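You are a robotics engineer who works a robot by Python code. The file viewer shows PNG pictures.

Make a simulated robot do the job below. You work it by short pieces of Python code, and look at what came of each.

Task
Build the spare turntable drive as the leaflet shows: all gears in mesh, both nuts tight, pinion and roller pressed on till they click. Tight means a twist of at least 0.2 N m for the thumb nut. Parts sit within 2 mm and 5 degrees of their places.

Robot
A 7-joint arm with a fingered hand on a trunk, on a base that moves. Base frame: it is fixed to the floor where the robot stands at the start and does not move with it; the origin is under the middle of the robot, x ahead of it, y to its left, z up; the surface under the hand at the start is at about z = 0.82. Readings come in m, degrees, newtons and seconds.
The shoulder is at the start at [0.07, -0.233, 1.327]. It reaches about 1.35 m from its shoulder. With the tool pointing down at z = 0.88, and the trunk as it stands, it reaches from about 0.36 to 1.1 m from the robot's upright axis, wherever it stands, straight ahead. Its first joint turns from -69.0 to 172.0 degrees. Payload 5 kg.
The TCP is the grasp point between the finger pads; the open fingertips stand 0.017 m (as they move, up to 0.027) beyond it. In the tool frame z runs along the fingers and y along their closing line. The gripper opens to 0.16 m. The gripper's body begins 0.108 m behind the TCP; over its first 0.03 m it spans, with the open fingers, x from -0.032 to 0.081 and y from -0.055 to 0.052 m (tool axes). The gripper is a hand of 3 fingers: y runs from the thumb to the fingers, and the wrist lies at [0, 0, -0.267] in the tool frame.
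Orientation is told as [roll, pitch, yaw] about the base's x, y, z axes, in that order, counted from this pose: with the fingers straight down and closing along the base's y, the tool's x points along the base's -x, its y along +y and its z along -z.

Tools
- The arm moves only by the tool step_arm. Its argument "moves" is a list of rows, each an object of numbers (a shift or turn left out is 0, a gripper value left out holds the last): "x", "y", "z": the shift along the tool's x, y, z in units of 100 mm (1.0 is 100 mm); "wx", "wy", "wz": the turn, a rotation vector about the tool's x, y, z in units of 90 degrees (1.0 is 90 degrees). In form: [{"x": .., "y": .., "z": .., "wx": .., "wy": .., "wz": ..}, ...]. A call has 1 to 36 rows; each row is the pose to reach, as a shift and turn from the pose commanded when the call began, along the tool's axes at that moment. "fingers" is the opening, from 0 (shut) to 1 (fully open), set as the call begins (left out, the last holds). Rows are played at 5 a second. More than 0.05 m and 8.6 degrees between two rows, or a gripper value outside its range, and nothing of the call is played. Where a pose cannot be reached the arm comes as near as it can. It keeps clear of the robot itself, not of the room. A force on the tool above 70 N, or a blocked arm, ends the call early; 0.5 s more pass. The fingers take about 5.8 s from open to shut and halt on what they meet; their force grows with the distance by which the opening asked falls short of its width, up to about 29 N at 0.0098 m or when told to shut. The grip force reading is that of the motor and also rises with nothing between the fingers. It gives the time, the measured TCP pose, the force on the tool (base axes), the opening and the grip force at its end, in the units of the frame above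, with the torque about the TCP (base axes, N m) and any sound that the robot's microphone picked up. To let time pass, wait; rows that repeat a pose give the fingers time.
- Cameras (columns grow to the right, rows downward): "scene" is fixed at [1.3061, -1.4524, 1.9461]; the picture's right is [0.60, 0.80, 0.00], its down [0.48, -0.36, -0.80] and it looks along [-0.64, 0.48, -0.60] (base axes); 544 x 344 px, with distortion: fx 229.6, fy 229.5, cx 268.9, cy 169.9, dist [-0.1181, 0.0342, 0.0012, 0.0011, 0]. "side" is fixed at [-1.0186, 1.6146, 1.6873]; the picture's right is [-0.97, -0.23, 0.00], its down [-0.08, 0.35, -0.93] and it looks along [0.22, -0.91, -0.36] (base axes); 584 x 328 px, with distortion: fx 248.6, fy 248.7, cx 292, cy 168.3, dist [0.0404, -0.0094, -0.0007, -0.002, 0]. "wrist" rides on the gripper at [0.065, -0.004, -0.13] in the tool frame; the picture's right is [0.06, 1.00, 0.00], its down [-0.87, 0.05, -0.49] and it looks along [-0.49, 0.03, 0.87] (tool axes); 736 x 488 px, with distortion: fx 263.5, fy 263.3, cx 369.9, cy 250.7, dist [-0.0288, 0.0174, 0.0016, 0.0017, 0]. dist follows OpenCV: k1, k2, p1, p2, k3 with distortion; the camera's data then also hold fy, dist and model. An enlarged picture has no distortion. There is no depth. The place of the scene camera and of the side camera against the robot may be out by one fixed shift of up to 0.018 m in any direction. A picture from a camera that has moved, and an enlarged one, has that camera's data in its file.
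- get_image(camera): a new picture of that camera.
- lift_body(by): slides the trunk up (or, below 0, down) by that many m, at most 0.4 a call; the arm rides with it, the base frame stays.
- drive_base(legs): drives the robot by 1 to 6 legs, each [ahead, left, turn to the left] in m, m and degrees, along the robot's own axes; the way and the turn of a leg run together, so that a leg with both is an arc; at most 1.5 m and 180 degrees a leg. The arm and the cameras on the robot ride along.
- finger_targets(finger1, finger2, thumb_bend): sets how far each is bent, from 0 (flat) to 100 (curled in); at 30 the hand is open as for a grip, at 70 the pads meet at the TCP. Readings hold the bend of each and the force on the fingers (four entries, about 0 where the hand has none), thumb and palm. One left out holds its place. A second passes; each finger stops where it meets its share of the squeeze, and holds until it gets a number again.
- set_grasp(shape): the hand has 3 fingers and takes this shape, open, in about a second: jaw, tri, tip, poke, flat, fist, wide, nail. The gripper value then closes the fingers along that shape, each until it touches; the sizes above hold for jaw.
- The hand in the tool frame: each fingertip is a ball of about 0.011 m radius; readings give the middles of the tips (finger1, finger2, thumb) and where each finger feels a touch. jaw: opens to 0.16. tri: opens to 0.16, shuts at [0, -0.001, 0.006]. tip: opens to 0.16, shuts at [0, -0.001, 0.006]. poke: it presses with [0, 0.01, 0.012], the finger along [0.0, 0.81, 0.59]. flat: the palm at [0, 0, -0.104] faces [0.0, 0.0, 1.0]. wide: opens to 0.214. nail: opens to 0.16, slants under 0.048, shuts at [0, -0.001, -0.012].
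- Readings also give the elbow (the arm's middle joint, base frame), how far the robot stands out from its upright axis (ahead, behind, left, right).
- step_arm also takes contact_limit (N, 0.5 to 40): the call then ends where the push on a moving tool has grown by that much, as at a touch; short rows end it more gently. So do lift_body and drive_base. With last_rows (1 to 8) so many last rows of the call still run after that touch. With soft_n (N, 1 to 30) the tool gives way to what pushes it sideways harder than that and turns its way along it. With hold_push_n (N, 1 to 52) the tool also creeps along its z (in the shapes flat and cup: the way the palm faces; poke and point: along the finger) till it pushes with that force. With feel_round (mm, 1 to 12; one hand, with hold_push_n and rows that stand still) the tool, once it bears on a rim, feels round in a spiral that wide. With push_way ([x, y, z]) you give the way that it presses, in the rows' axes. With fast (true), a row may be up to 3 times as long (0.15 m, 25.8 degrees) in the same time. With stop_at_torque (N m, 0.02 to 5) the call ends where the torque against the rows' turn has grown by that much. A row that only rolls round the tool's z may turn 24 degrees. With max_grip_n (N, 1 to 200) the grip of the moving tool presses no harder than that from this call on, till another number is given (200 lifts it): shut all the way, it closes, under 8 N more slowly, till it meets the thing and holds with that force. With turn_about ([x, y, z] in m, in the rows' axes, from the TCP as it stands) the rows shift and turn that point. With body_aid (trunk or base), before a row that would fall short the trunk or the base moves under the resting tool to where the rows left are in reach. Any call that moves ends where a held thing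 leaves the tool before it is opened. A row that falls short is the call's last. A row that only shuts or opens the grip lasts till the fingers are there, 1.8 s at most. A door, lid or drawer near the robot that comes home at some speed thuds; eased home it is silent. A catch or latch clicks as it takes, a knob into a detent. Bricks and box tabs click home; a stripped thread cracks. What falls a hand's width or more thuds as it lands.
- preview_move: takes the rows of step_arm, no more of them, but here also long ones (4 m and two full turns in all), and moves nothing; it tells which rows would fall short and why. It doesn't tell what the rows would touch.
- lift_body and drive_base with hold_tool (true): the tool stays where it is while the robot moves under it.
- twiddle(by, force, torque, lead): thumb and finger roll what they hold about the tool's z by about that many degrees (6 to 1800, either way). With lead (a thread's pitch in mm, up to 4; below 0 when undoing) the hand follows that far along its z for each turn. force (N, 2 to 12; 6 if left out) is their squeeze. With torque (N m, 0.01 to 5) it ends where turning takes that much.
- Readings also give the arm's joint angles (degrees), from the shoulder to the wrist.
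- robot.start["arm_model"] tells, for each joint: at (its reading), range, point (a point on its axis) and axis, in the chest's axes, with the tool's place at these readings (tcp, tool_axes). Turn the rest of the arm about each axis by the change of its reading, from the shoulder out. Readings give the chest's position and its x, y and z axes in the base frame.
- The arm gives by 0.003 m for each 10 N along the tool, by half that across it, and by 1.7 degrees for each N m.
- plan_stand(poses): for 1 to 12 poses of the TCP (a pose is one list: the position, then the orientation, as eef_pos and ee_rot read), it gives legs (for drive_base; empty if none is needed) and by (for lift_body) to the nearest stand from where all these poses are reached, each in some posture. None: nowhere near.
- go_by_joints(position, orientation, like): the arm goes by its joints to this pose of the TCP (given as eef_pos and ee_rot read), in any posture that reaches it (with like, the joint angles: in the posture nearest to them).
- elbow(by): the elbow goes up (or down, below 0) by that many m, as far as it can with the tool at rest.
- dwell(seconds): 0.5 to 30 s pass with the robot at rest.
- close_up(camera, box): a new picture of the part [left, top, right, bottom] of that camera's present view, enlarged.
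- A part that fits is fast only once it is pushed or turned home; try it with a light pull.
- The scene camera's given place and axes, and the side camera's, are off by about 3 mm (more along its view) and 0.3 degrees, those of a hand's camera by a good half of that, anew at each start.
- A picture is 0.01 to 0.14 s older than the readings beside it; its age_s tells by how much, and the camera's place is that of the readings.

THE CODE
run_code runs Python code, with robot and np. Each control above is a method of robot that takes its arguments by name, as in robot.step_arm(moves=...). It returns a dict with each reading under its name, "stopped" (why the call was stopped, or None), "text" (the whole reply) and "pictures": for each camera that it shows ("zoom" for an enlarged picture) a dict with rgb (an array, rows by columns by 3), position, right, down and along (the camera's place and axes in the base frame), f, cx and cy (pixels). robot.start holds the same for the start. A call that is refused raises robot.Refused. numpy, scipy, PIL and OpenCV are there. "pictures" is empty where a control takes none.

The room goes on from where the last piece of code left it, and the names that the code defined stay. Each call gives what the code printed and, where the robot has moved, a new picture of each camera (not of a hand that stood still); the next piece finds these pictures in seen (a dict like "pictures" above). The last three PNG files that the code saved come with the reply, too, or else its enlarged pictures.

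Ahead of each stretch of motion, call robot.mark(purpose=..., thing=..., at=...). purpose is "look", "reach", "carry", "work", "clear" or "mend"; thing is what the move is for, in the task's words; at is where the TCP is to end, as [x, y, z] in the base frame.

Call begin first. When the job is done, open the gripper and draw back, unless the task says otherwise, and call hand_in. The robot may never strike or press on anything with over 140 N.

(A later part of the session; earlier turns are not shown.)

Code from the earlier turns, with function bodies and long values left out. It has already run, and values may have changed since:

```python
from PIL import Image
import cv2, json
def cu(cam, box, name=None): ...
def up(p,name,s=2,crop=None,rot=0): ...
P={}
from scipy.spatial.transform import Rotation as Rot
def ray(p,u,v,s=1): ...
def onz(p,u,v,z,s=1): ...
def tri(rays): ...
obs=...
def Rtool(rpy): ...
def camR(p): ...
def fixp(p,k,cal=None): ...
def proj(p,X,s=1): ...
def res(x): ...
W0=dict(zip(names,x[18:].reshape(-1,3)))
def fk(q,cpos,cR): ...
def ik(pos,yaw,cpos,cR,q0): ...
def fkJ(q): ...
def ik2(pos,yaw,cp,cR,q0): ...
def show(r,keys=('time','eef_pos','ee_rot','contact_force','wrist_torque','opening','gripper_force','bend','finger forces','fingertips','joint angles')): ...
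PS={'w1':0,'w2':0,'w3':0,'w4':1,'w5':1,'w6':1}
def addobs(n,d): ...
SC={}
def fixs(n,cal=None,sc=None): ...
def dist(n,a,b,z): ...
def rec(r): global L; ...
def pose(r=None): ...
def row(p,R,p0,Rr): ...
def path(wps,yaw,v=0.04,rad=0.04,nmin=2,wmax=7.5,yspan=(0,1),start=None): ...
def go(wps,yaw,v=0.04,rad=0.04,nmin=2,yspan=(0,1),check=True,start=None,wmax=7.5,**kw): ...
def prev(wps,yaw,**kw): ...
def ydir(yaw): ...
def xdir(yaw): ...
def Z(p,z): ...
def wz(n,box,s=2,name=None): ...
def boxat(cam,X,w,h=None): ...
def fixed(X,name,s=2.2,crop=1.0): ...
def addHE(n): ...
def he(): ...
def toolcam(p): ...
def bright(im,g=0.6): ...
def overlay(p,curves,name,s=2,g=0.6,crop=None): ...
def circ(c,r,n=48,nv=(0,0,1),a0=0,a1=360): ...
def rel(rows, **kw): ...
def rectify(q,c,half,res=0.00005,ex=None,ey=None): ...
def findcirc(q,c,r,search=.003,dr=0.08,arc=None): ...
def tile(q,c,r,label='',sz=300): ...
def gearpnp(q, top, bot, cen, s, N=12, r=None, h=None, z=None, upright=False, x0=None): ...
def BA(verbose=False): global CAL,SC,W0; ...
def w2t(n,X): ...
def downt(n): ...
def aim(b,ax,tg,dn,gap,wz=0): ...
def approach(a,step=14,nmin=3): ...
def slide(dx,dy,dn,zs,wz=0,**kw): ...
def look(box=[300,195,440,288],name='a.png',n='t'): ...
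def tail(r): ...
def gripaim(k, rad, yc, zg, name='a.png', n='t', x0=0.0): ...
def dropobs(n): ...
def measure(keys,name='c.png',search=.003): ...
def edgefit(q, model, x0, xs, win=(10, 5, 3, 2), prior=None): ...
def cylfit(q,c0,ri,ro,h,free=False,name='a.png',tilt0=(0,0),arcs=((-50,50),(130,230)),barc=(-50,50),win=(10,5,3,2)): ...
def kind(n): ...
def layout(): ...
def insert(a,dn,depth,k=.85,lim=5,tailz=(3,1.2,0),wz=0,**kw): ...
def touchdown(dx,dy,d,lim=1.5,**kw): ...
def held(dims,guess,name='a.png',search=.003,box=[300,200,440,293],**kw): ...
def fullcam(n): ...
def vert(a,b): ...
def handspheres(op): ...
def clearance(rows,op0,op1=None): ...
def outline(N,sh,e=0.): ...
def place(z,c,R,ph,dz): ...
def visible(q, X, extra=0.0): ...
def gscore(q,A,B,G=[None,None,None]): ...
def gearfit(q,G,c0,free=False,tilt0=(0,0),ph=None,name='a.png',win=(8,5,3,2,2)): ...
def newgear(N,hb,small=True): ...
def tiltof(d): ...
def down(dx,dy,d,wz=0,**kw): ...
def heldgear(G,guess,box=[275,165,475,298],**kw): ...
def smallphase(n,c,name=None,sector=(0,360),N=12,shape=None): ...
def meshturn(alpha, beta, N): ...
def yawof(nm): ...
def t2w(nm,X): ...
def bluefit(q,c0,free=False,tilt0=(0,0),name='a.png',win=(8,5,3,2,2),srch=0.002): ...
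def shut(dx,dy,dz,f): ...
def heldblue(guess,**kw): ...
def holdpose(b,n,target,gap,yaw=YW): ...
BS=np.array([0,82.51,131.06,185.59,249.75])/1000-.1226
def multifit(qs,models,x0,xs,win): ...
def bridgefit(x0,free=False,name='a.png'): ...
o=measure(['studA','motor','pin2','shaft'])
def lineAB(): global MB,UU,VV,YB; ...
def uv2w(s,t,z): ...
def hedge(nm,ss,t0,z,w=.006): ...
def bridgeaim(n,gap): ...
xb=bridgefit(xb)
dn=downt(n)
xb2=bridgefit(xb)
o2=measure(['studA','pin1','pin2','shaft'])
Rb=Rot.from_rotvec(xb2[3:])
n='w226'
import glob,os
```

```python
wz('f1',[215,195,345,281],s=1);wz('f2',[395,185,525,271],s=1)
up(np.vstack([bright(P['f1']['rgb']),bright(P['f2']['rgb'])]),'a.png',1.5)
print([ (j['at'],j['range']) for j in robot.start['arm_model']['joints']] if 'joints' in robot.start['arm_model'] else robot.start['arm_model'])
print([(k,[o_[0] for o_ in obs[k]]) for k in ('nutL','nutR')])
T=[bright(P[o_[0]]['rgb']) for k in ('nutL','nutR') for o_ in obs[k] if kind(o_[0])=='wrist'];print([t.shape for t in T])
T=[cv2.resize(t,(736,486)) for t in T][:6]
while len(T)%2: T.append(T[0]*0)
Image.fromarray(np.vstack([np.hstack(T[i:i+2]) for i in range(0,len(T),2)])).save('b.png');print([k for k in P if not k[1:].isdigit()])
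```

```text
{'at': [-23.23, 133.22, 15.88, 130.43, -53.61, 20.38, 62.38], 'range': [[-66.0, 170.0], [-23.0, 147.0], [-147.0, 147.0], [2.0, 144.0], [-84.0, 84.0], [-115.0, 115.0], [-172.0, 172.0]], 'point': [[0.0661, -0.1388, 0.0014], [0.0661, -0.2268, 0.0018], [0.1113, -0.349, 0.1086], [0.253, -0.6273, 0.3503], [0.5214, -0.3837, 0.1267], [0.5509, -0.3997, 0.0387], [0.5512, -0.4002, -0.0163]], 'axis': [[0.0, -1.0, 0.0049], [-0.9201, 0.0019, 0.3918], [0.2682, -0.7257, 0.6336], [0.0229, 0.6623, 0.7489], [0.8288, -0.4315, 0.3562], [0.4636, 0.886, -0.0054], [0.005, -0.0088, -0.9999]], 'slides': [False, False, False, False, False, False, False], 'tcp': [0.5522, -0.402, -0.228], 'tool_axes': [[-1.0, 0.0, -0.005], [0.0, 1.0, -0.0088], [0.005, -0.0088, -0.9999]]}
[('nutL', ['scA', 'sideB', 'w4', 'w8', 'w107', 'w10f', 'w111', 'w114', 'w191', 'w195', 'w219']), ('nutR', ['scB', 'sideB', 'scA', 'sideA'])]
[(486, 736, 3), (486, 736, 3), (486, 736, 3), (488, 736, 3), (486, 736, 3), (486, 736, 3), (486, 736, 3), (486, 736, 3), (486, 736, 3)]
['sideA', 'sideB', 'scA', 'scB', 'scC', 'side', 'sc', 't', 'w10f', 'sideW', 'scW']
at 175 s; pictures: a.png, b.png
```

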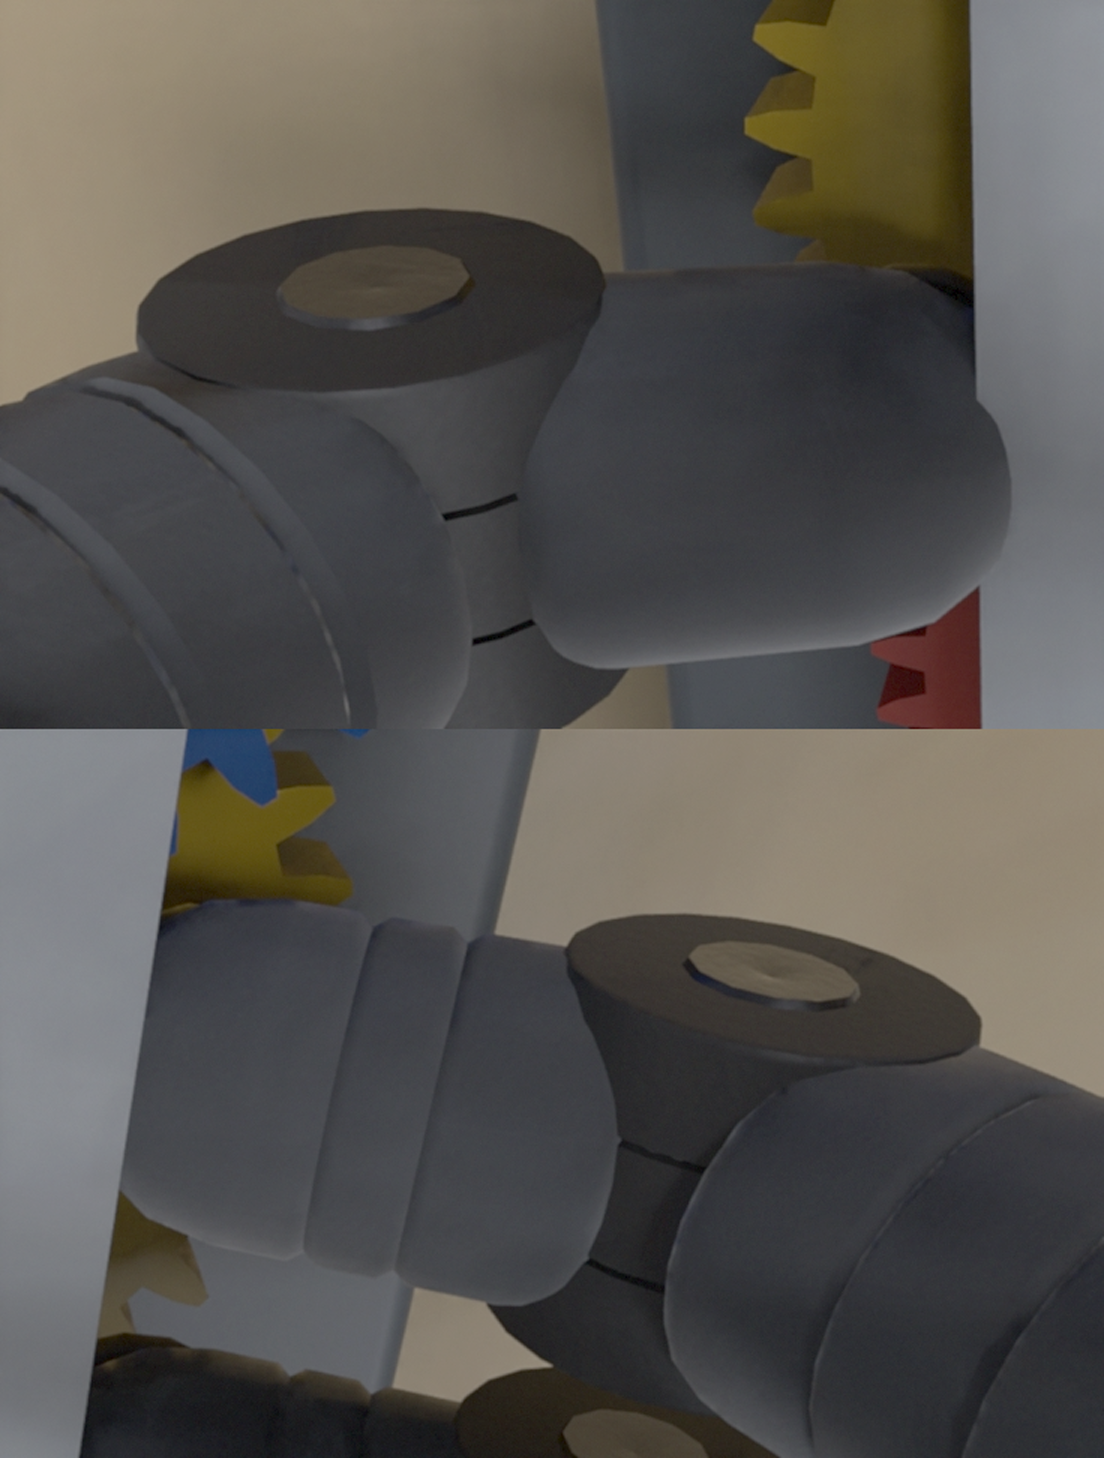

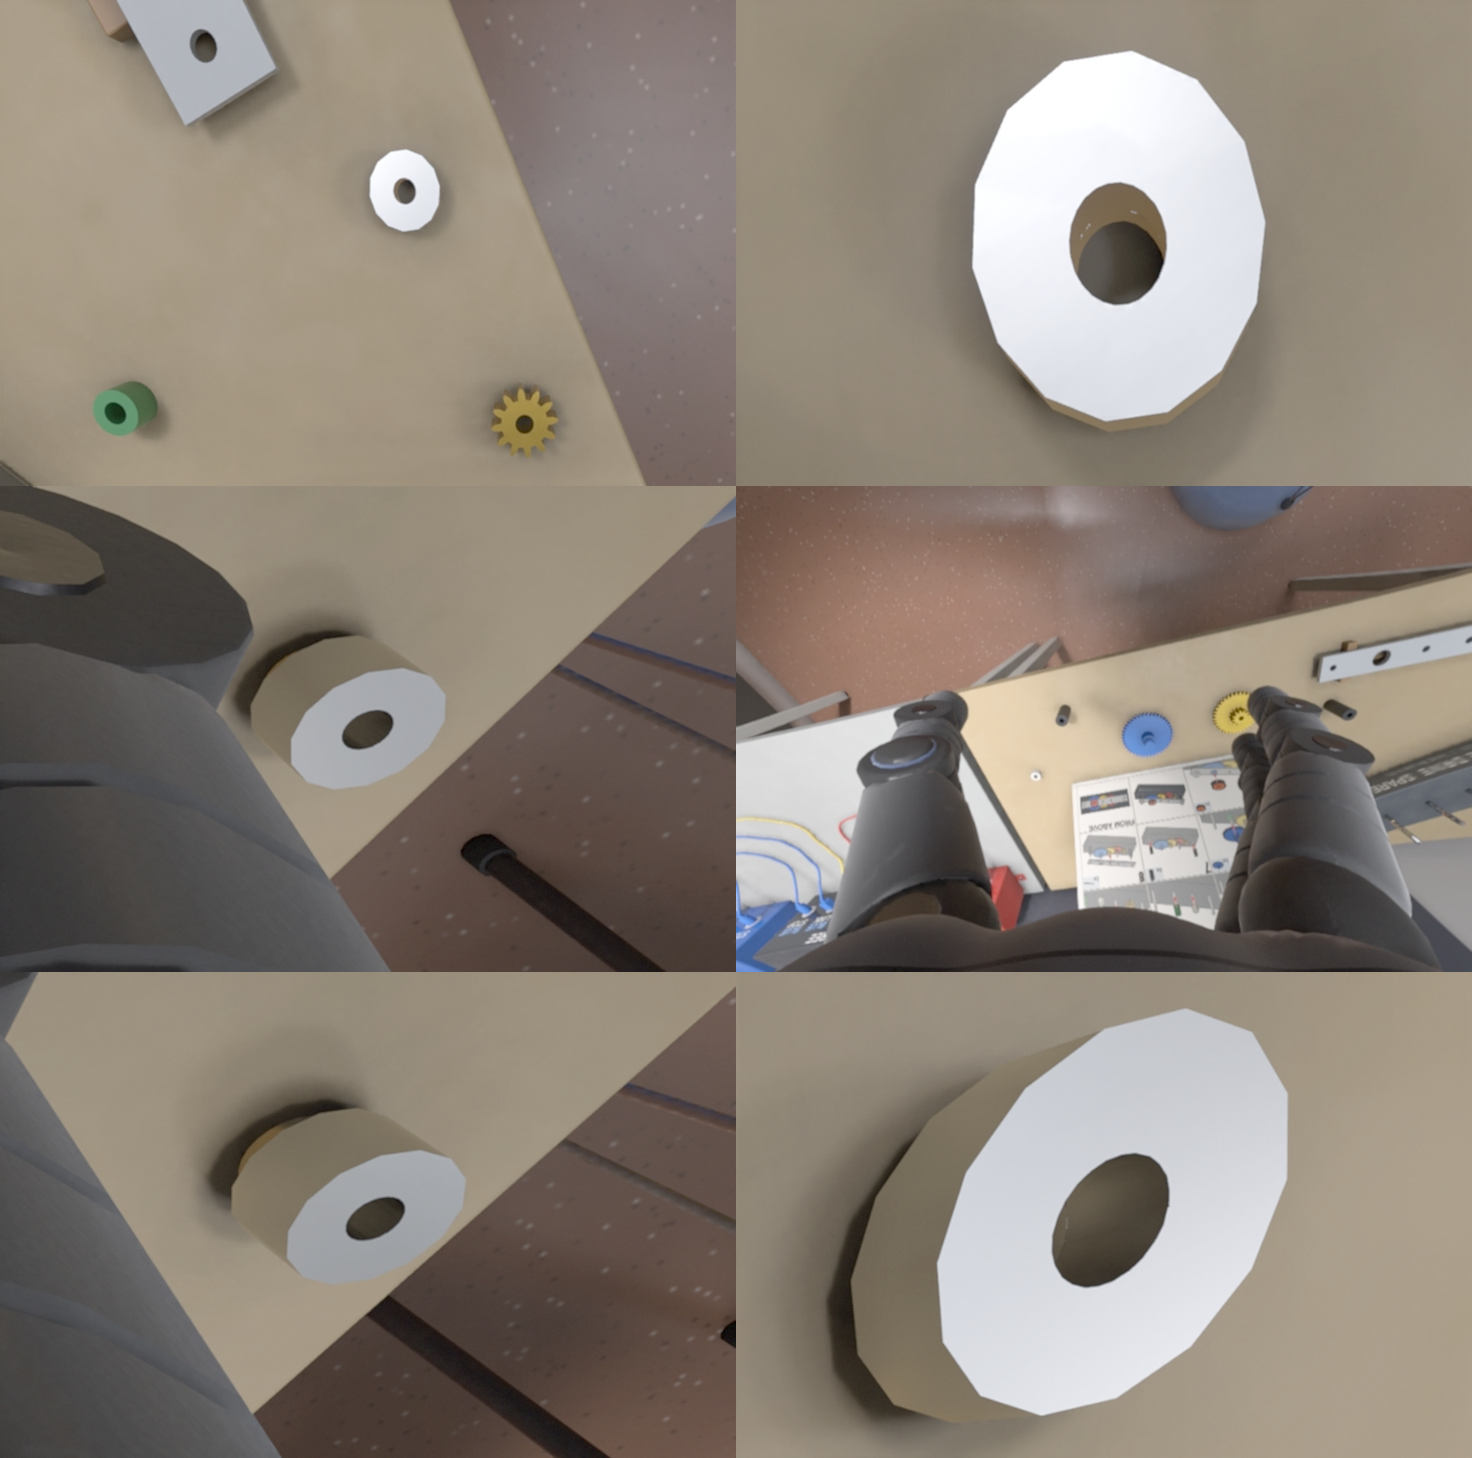

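```python
def onx(q,u,v,x,s=1.5):
    o_,d=ray(q,u,v,s);return (o_+d*(x-o_[0])/d[0])*1000
q1=toolcam(P['f1']);q2=toolcam(P['f2'])
for hw in (.0125,.0135,.0145):
    print(hw,[onx(q1,u,v,hw).round(1) for u,v in ((375,285),(138,322),(605,283),(400,208),(330,391))],[onx(q1,u,v,-hw).round(1) for u,v in ((626,670),(610,695),(562,727))])
for hw in (.0107,.0117,.0127):
    print(hw,[onx(q2,u,v-729,.015+hw).round(1) for u,v in ((772,975),(567,958),(982,1020),(720,915),(850,1063))],[onx(q2,u,v-729,.015-hw).round(1) for u,v in ((487,1305),(535,1358),(600,1390),(680,1405))])
q=fixs('w111');x=cylfit(q,W0['nutL'],.00415,.0128,-.012,free=True,arcs=((0,170),(180,350)),barc=(-30,60))
# leaflet picture
for k in P:
    if kind(k)=='wrist' and P[k]['f']>400:
        c=(W0['leafTL']+W0['leafBR'])/2;nn=np.cross(W0['leafTR']-W0['leafTL'],W0['leafBL']-W0['leafTL']);o_,d=P[k]['position'],np.array(P[k]['along']);t=(c-o_)@nn/(d@nn);X=o_+t*d
        if t>0 and np.linalg.norm(X-c)<.22: print(k,X.round(2),round(P[k]['f']/t))
```

```text
0.0125 [array([ 12.5, -52.4, -20.2]), array([ 12.5, -62.4, -26.1]), array([ 12.5, -40.4, -18.3]), array([ 12.5, -54.7,  -9.7]), array([ 12.5, -50.1, -32.5])] [array([-12.5, -41.1, -19.8]), array([-12.5, -41.3, -22.5]), array([-12.5, -43.2, -25.8])]
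0.0135 [array([ 13.5, -51.5, -22.2]), array([ 13.5, -61.3, -28.1]), array([ 13.5, -39.8, -20.4]), array([ 13.5, -53.8, -11.9]), array([ 13.5, -49.2, -34.3])] [array([-13.5, -41.5, -18.4]), array([-13.5, -41.8, -21.1]), array([-13.5, -43.7, -24.5])]
0.0145 [array([ 14.5, -50.6, -24.3]), array([ 14.5, -60.2, -30. ]), array([ 14.5, -39.1, -22.4]), array([ 14.5, -52.9, -14.2]), array([ 14.5, -48.4, -36.1])] [array([-14.5, -42. , -17. ]), array([-14.5, -42.3, -19.7]), array([-14.5, -44.1, -23.2])]
0.0107 [array([ 25.7,  50.5, -19.2]), array([ 25.7,  39.7, -18.5]), array([ 25.7,  59.6, -24. ]), array([25.7, 51.2, -9.9]), array([ 25.7,  49.8, -30.9])] [array([  4.3,  40.1, -18.5]), array([  4.3,  41.2, -24.3]), array([  4.3,  43.8, -27.4]), array([  4.3,  47.9, -28.5])]
0.0117 [array([ 26.7,  49.1, -22. ]), array([ 26.7,  38.6, -21.3]), array([ 26.7,  58. , -26.7]), array([ 26.7,  49.8, -12.8]), array([ 26.7,  48.4, -33.4])] [array([  3.3,  40.8, -16.7]), array([  3.3,  41.9, -22.6]), array([  3.3,  44.6, -25.7]), array([  3.3,  48.7, -26.8])]
0.0127 [array([ 27.7,  47.8, -24.7]), array([ 27.7,  37.5, -24. ]), array([ 27.7,  56.4, -29.3]), array([ 27.7,  48.4, -15.8]), array([ 27.7,  47.1, -35.8])] [array([  2.3,  41.5, -14.8]), array([  2.3,  42.6, -20.8]), array([  2.3,  45.4, -24. ]), array([  2.3,  49.6, -25.2])]
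xy,ri,ro,h [442.677  215.271    4.1606  12.807  -11.1453] q 0.81
at 175 s; pictures: a.png
```

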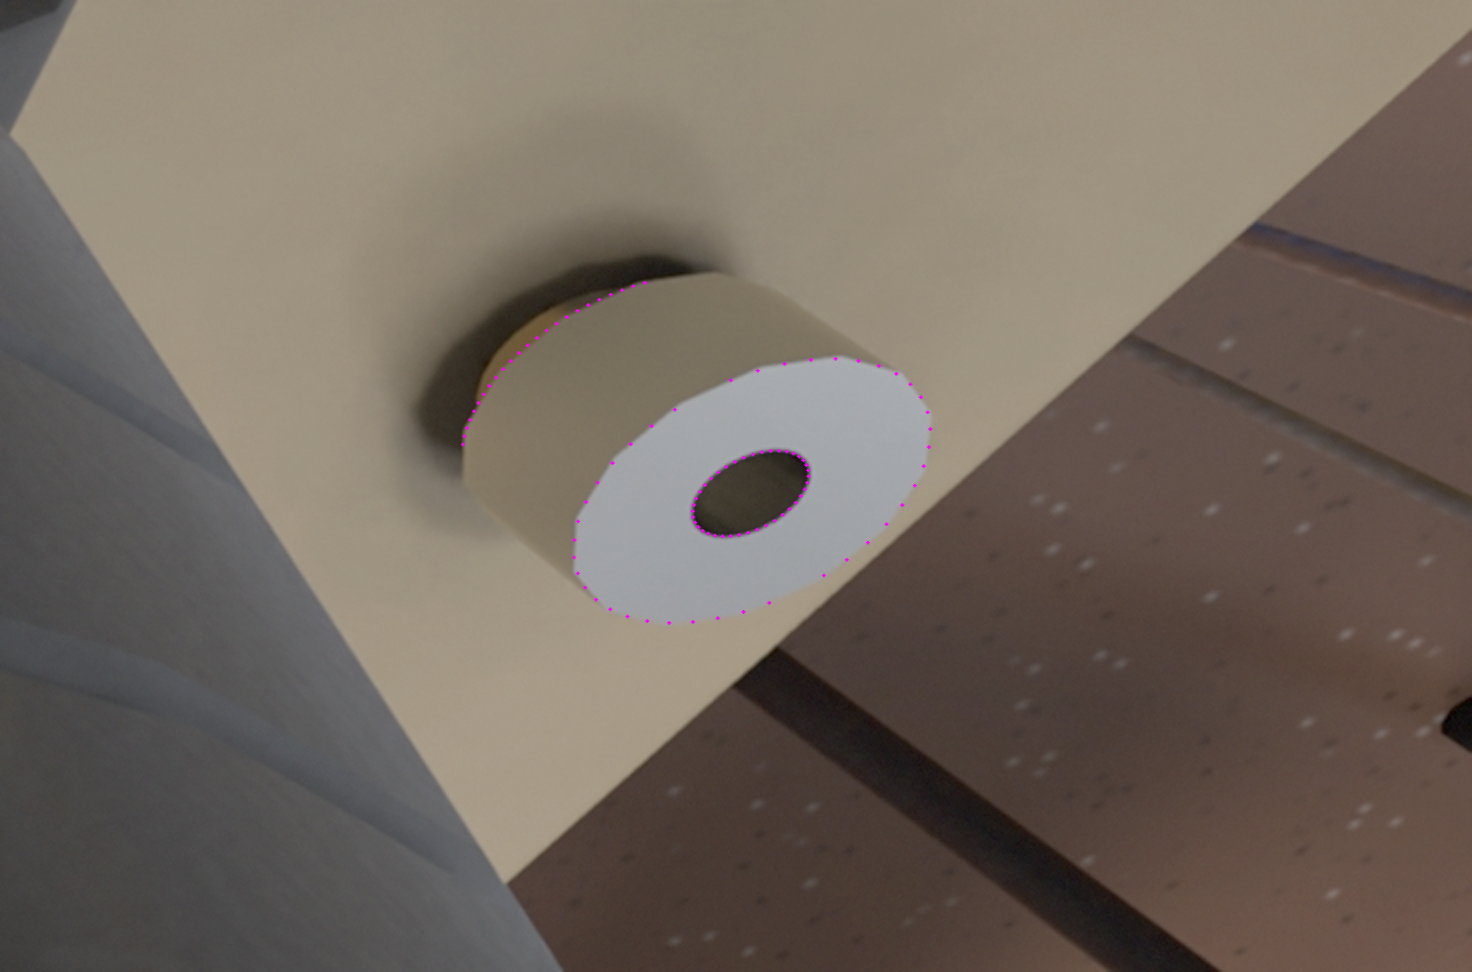

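```python
NUT=(.00416,.0128,.011)
p0,Rr=pose()
robot.mark(purpose='clear',thing='bridge plate',at=[float(p0[0]),float(p0[1]),.93])
r=rel([[0,0,0],[0,0,0],[0,0,-2],[0,0,-12],[0,0,-27]],fingers=.044/.16)
YN=200;Rn=Rtool([0,0,YN]);tg=Z(W0['nutL']-Rn@[0,.0025,0],.8205)
robot.mark(purpose='reach',thing='thumb nut',at=[float(v) for v in tg])
p0,Rr=pose()
wps=[Z(p0+.06*(tg-p0),.965),Z(tg,.915),Z(tg,.846)]
rows=path(wps,YN,v=.042,rad=.06,wmax=8.2,yspan=(.03,.93));print(len(rows));clearance(rows,.044,.031)
r=go(wps,YN,v=.042,rad=.06,wmax=8.2,yspan=(.03,.93),fingers=.031/.16)
sh=gripaim('nutL',.00416,.0025,-.0158)
```

```text
time=177.3 | eef_pos=[0.7515, 0.2275, 0.9273] | ee_rot=[0.0, 0.0, 126.5] | contact_force=[-0.6, -0.2, 0.0] | wrist_torque=[-0.01, -0.01, -0.01] | opening=0.0422 | gripper_force=0.0 | bend=[63.0, 63.0, 50.0] | finger forces=[0.0, 0.0, 0.0, 0.0, 0.0, 0.0] | fingertips=[[0.0155, 0.0318, -0.0099], [-0.0148, 0.0311, -0.0121], [-0.0004, -0.0355, -0.014]] | joint angles=[-25.4, 120.9, -12.5, 102.7, -44.5, 18.4, -25.1] | stopped= None
   extra {"joints allow a turn about the tool's z of": [210.0, -160.0]}
13
leaf [180, 186, 201, 220, 241, 259, 273, 290, 307, 319, 319, 314, 311] 
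wall [141, 158, 192, 232, 269, 298, 328, 359, 392, 421, 434, 436, 436] 
pins [22, 30, 32, 44, 55, 75, 107, 145, 184, 192, 190, 184, 181] 
arm 238 q end [-45. 132.   2. 131. -33.  -6. -66.]
time=180.3 | eef_pos=[0.4429, 0.2171, 0.8415] | ee_rot=[0.2, 0.2, -159.9] | contact_force=[0.5, -0.6, 0.1] | wrist_torque=[0.0, 0.03, 0.03] | opening=0.0309 | gripper_force=0.0 | bend=[67.0, 67.0, 52.0] | finger forces=[0.1, 0.0, 0.1, 0.0, 0.0, 0.0] | fingertips=[[0.0148, 0.026, -0.0125], [-0.0149, 0.0262, -0.0111], [-0.0002, -0.0276, -0.0121]] | joint angles=[-45.6, 132.7, 2.0, 131.4, -33.3, -6.5, -65.7] | stopped= None
   extra {"joints allow a turn about the tool's z of": [240.0, -100.0]}
nutL in tool [-1.2459  2.3093  7.4902] r 4.186554751225805 down [-0.0034 -0.0058  1.    ] shift [-1.2459 -0.1907 23.2902]
at 180 s; pictures: scene, wrist, side, a.png
```

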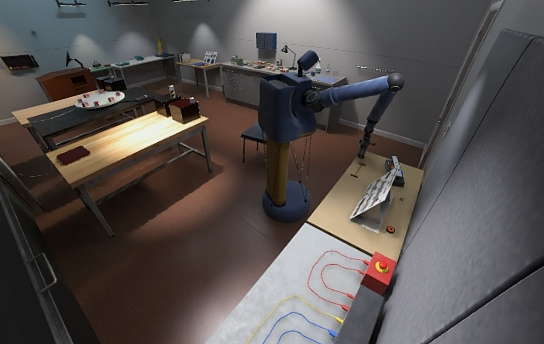

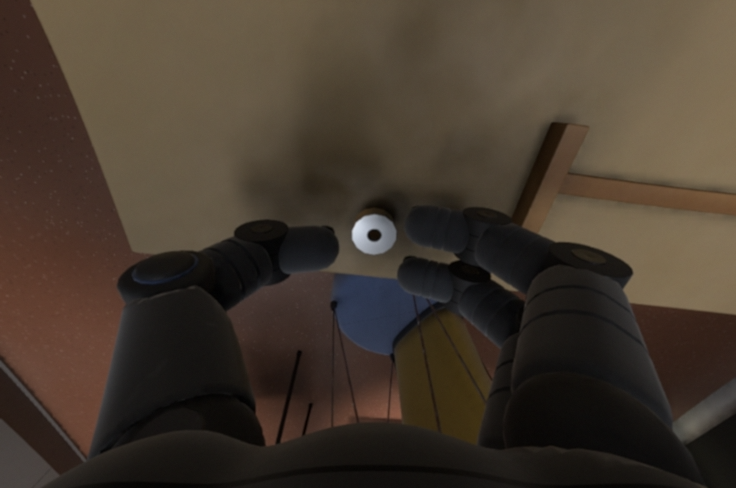

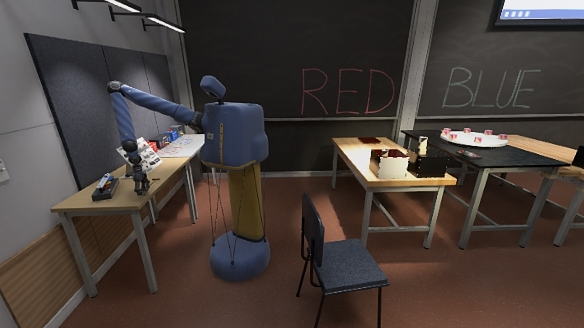

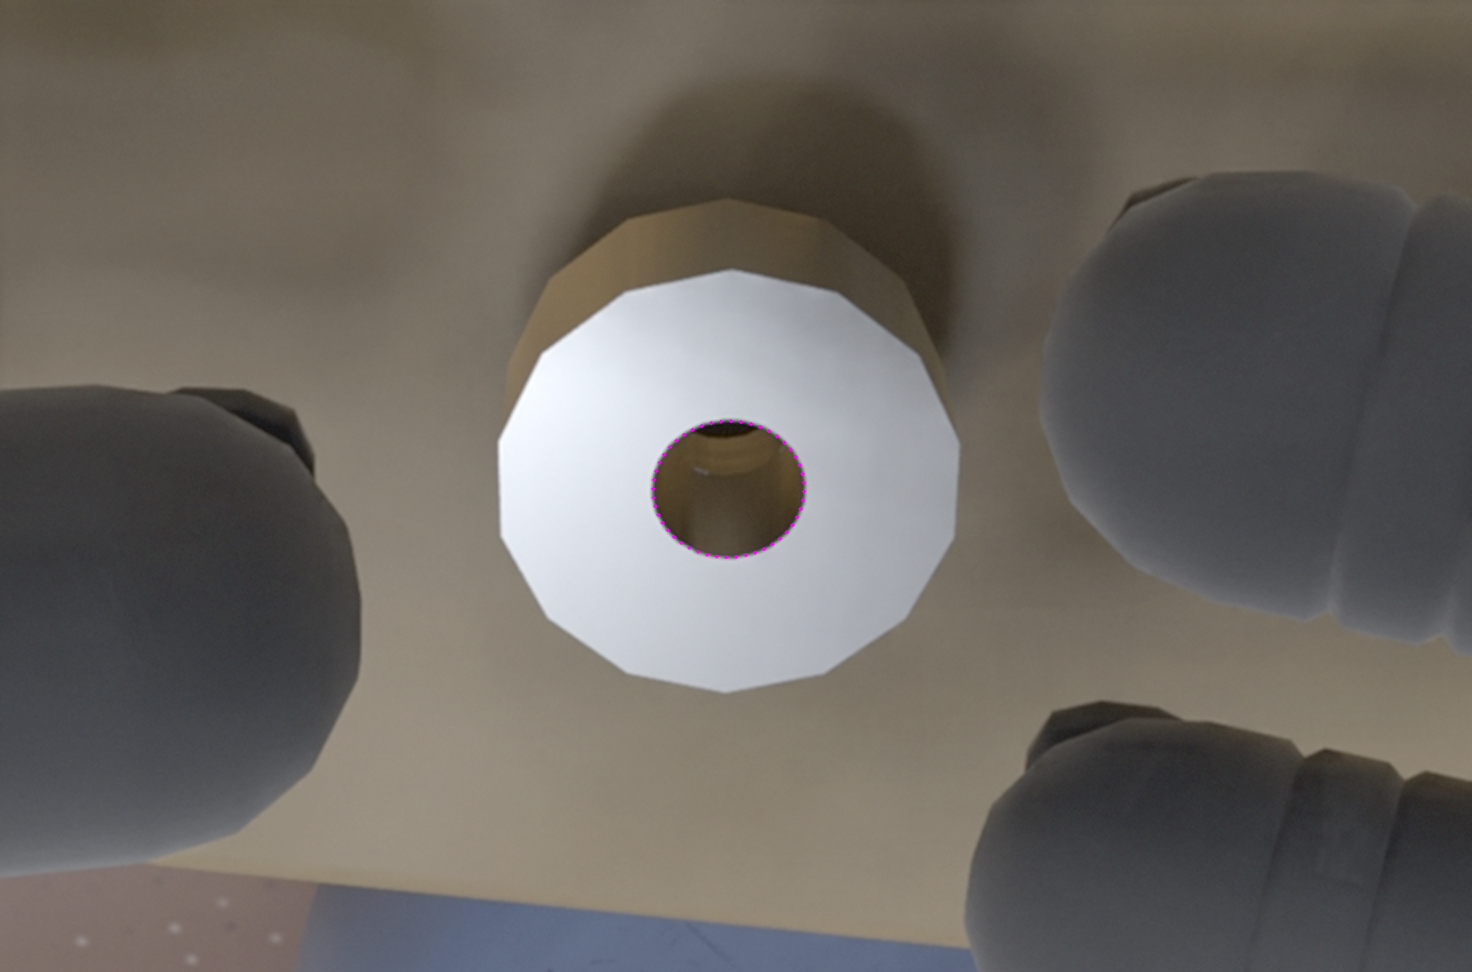

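```python
def nutfit(guess=(0,.0025,-.016),name='a.png',search=.003,fixtilt=None,box=[305,198,445,291]):
    wz('t',box);q=toolcam(P['t']);c,_=findcirc(q,np.array(guess,float),NUT[0],search)
    def poly(e):
        k=np.repeat(np.arange(14),6);t=np.tile(np.linspace(.12,.88,6),14)+e;return .013*(np.exp(2j*np.pi*k/14)*(1-t)+np.exp(2j*np.pi*(k+1)/14)*t)
    I=np.eye(3);ph=max(np.linspace(-np.pi/14,np.pi/14,12),key=lambda a:gscore(q,place(poly(0),c,I,a,0),place(poly(.02),c,I,a,0)))
    def full(x,e):
        R=Rot.from_rotvec([*(x[3:5] if fixtilt is None else fixtilt),0]).as_matrix()
        return [place(poly(e),x[:3],R,x[5],0),place(poly(e),x[:3],R,x[5],NUT[2]),place(NUT[0]*np.exp(1j*(np.linspace(0,6.2,40)+e)),x[:3],R,0,0)]
    x0=np.r_[c,0,0,ph];F=full(x0,0);m=np.concatenate([visible(q,F[0]),visible(q,F[1])&(F[1][:,0]-c[0]>.007),np.ones(40,bool)])
    model=lambda x:(np.vstack(full(x,0))[m],np.vstack(full(x,.02))[m]);xs=np.r_[[.001]*3,[.05]*3]
    x,ql=edgefit(q,model,x0,xs,(10,6,4,3,2,2),prior=lambda x:(x-x0)/xs*.1)
    if name: overlay(q,[model(x)[0]],name)
    n_=Rot.from_rotvec([*(x[3:5] if fixtilt is None else fixtilt),0]).as_matrix()[:,2]
    print('nut top',(x[:3]*1000).round(2),'tilt',np.degrees(x[3:5]).round(2),'phase',round(np.degrees(x[5]),1),'q',round(ql,2));return x[:3],n_
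c,n_=nutfit((-.0012,.0023,.007))
d=(c[2]+.0152)*1000;print(d)
assert 19<d<25
r=down(c[0]*1000,c[1]*1000-2.8,d)
c,n_=nutfit((0,.0028,-.0152))
```

```text
nut top [-1.17  2.29  7.33] tilt [ 0.27 -0.44] phase -3.2 q 1.0
22.52801329748206
time=181.9 | eef_pos=[0.4406, 0.2172, 0.8221] | ee_rot=[0.2, 0.2, -159.9] | contact_force=[-0.8, 0.0, 0.3] | wrist_torque=[0.01, 0.0, -0.03] | opening=0.0309 | gripper_force=0.1 | bend=[67.0, 67.0, 52.0] | finger forces=[0.1, 0.0, 0.0, 0.0, 0.1, 0.0] | fingertips=[[0.0148, 0.026, -0.0125], [-0.0149, 0.0262, -0.0111], [-0.0002, -0.0276, -0.0121]] | joint angles=[-48.9, 132.4, 3.0, 130.5, -32.3, -8.2, -66.0] | stopped= None
   extra {"joints allow a turn about the tool's z of": [240.0, -100.0]}
nut top [  0.88   2.31 -13.77] tilt [ 0.14 -0.26] phase -3.3 q 0.93
at 182 s; pictures: scene, wrist, side, a.png
```

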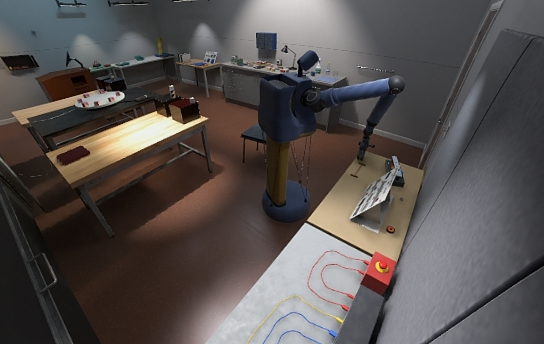

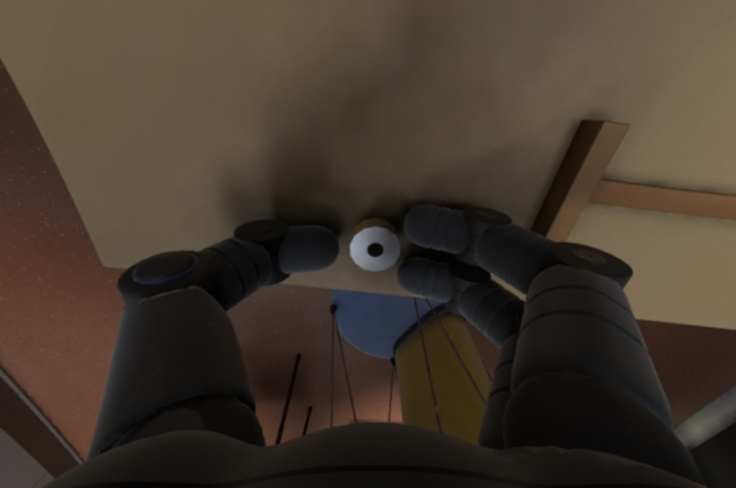

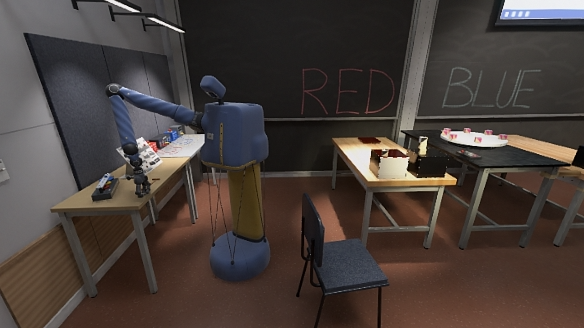

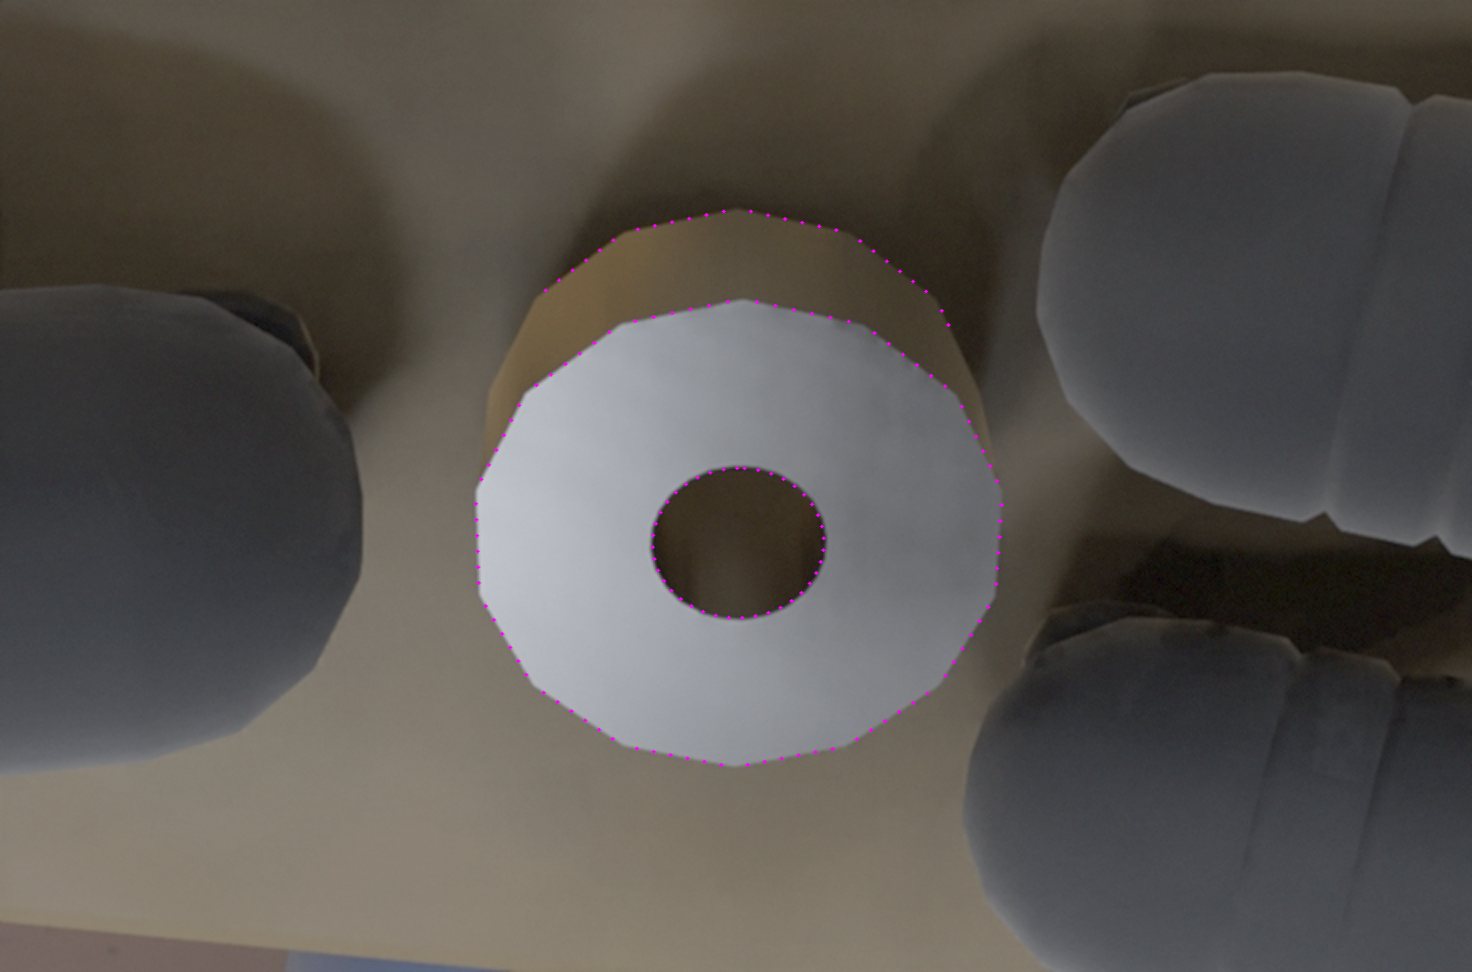

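```python
r=shut(.8,-.3,2.2,7)
c,n_=nutfit((0,.0028,-.016))
```

```text
time=183.3 | eef_pos=[0.4426, 0.2182, 0.8194] | ee_rot=[0.2, 0.2, -159.9] | contact_force=[-0.1, -0.1, -0.1] | wrist_torque=[-0.03, -0.01, -0.01] | opening=0.0151 | gripper_force=4.9 | bend=[72.0, 72.0, 56.0] | finger forces=[1.6, 2.3, 0.0, 0.0, 3.9, 0.1] | fingertips=[[0.0155, 0.0164, -0.0129], [-0.0148, 0.016, -0.012], [-0.0002, -0.0207, -0.0143]] | joint angles=[-49.2, 132.4, 3.0, 130.2, -32.2, -8.3, -66.1] | stopped= None
   extra {'mean force': [-0.22, -0.2, 0.28], 'touch': [[0.0098, 0.0107, -0.0129], [-0.0087, 0.01, -0.0123], [0.0008, -0.011, -0.0143]], "joints allow a turn about the tool's z of": [240.0, -100.0]}
nut top [  0.03   1.42 -16.95] tilt [ 0.7  -1.21] phase -2.3 q 0.93
at 183 s; pictures: scene, wrist, side, a.png
```

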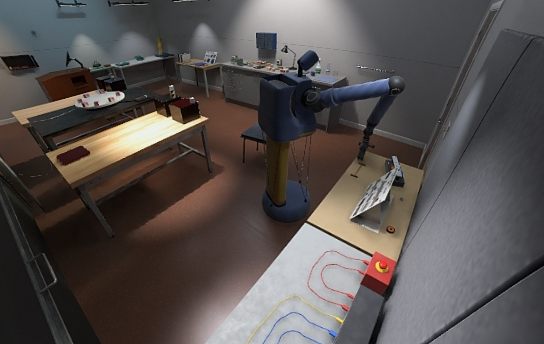

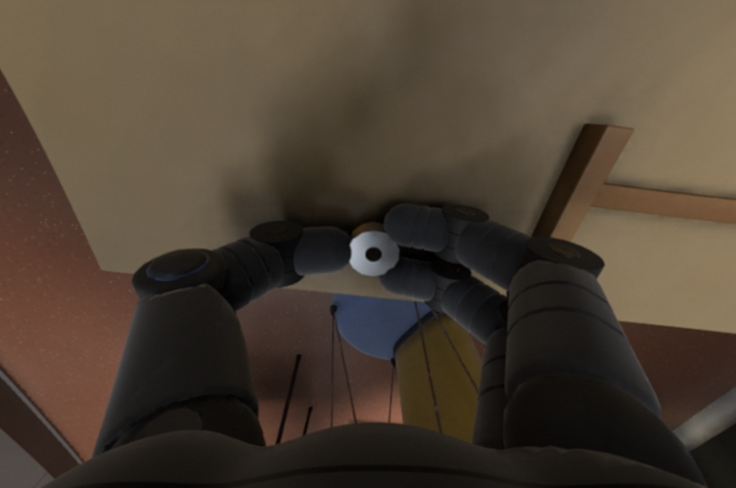

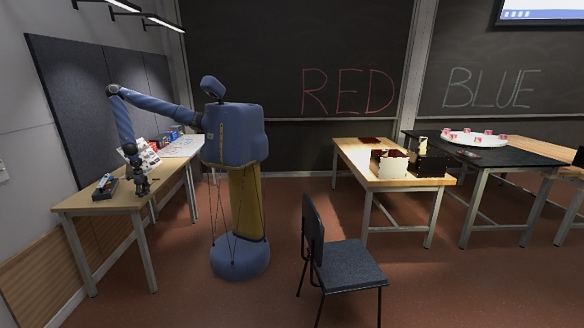

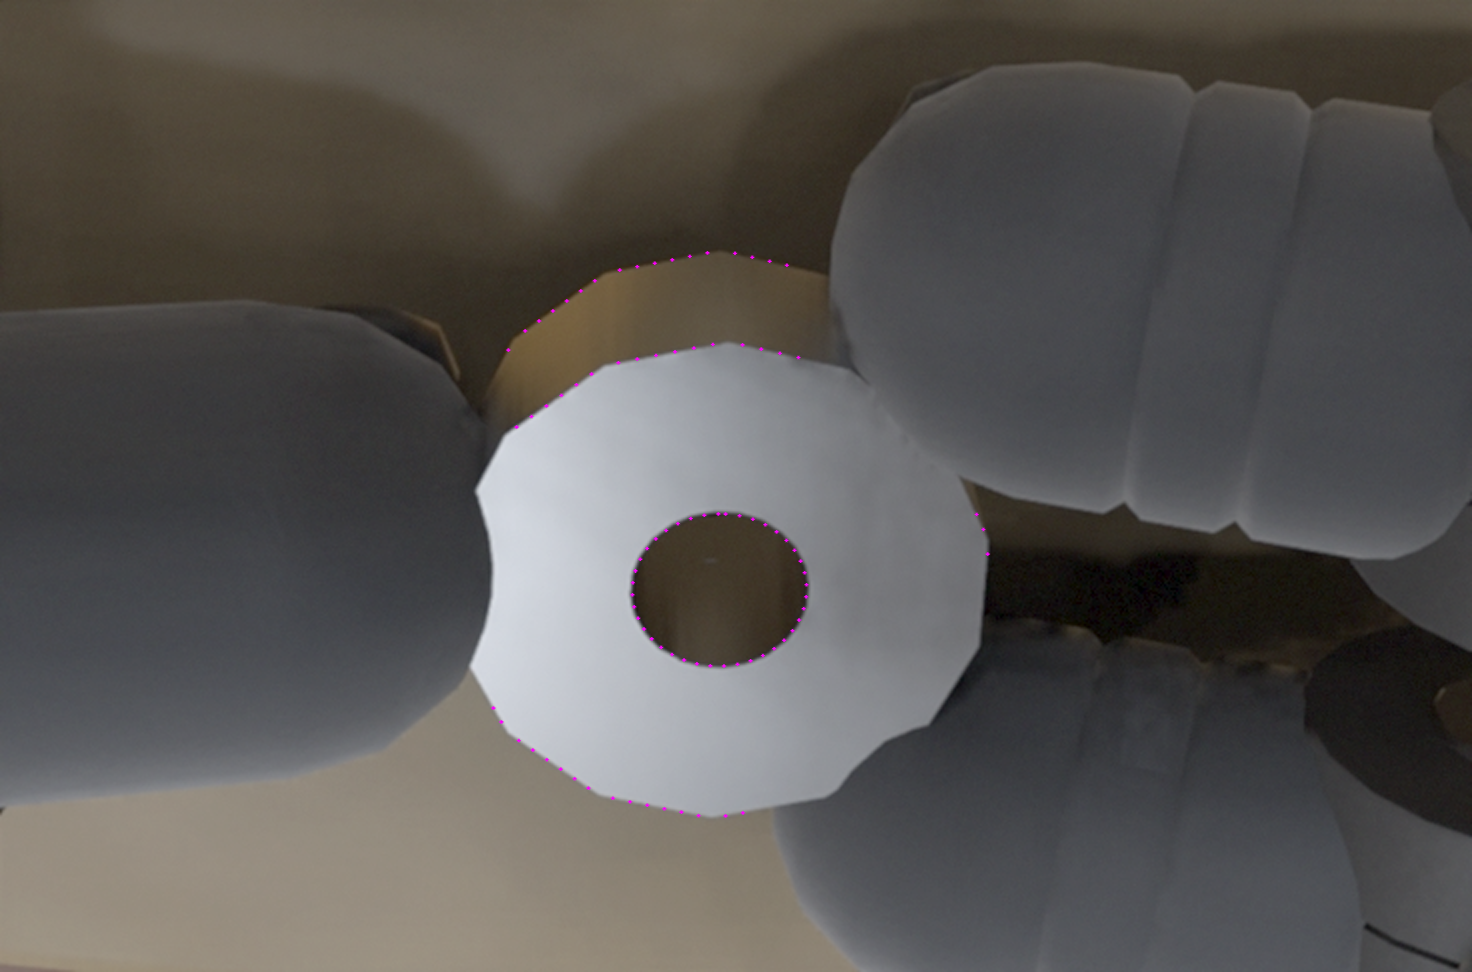

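```python
YN=265;Rn=Rtool([0,0,YN]);b=np.array([0,.0014,-.001])
robot.mark(purpose='carry',thing='thumb nut',at=[float(v) for v in W0['studA']-Rn@b])
tg=W0['studA']-Rn@(b+[.0095,0,.014]);p0,Rr=pose()
wps=[Z(p0+.02*(tg-p0),.90),Z(p0+.85*(tg-p0),.985),tg]
rows=path(wps,YN,v=.04,rad=.05,wmax=8.2,yspan=(.06,.93));print(len(rows));clearance(rows,.015)
r=go(wps,YN,v=.04,rad=.05,wmax=8.2,yspan=(.06,.93))
c,n_=nutfit(c);o=measure(['studA'])
```

```text
12
leaf [311, 314, 318, 317, 311, 303, 300, 300, 305, 312, 316, 318] 
wall [435, 434, 428, 408, 380, 352, 318, 280, 241, 210, 194, 187] 
pins [177, 180, 185, 181, 156, 121, 89, 67, 51, 32, 20, 15] 
arm 344 q end [ -37.  136.  -10.  104.  -28.   23. -147.]
time=186.2 | eef_pos=[0.6763, 0.3165, 0.9411] | ee_rot=[0.0, 0.2, -95.0] | contact_force=[0.5, -0.1, -0.4] | wrist_torque=[0.0, 0.03, -0.02] | opening=0.0128 | gripper_force=6.9 | bend=[72.0, 72.0, 57.0] | finger forces=[3.0, 3.0, 0.1, 0.1, 6.0, 0.0] | fingertips=[[0.0144, 0.0153, -0.0119], [-0.0146, 0.0161, -0.0112], [0.0009, -0.0205, -0.0141]] | joint angles=[-35.4, 134.3, -8.1, 105.3, -32.3, 21.6, -148.6] | stopped= None
   extra {'touch': [[0.009, 0.0087, -0.0115], [-0.0097, 0.0095, -0.011], [-0.0004, -0.0114, -0.0135]], "joints allow a turn about the tool's z of": [330.0, -30.0]}
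nut top [ -0.25   1.48 -15.96] tilt [0.87 0.27] phase -2.5 q 0.9
w229 studA off [-0.42 -0.43  0.  ] r 2.98
at 186 s; pictures: scene, wrist, side, a.png, c.png
```

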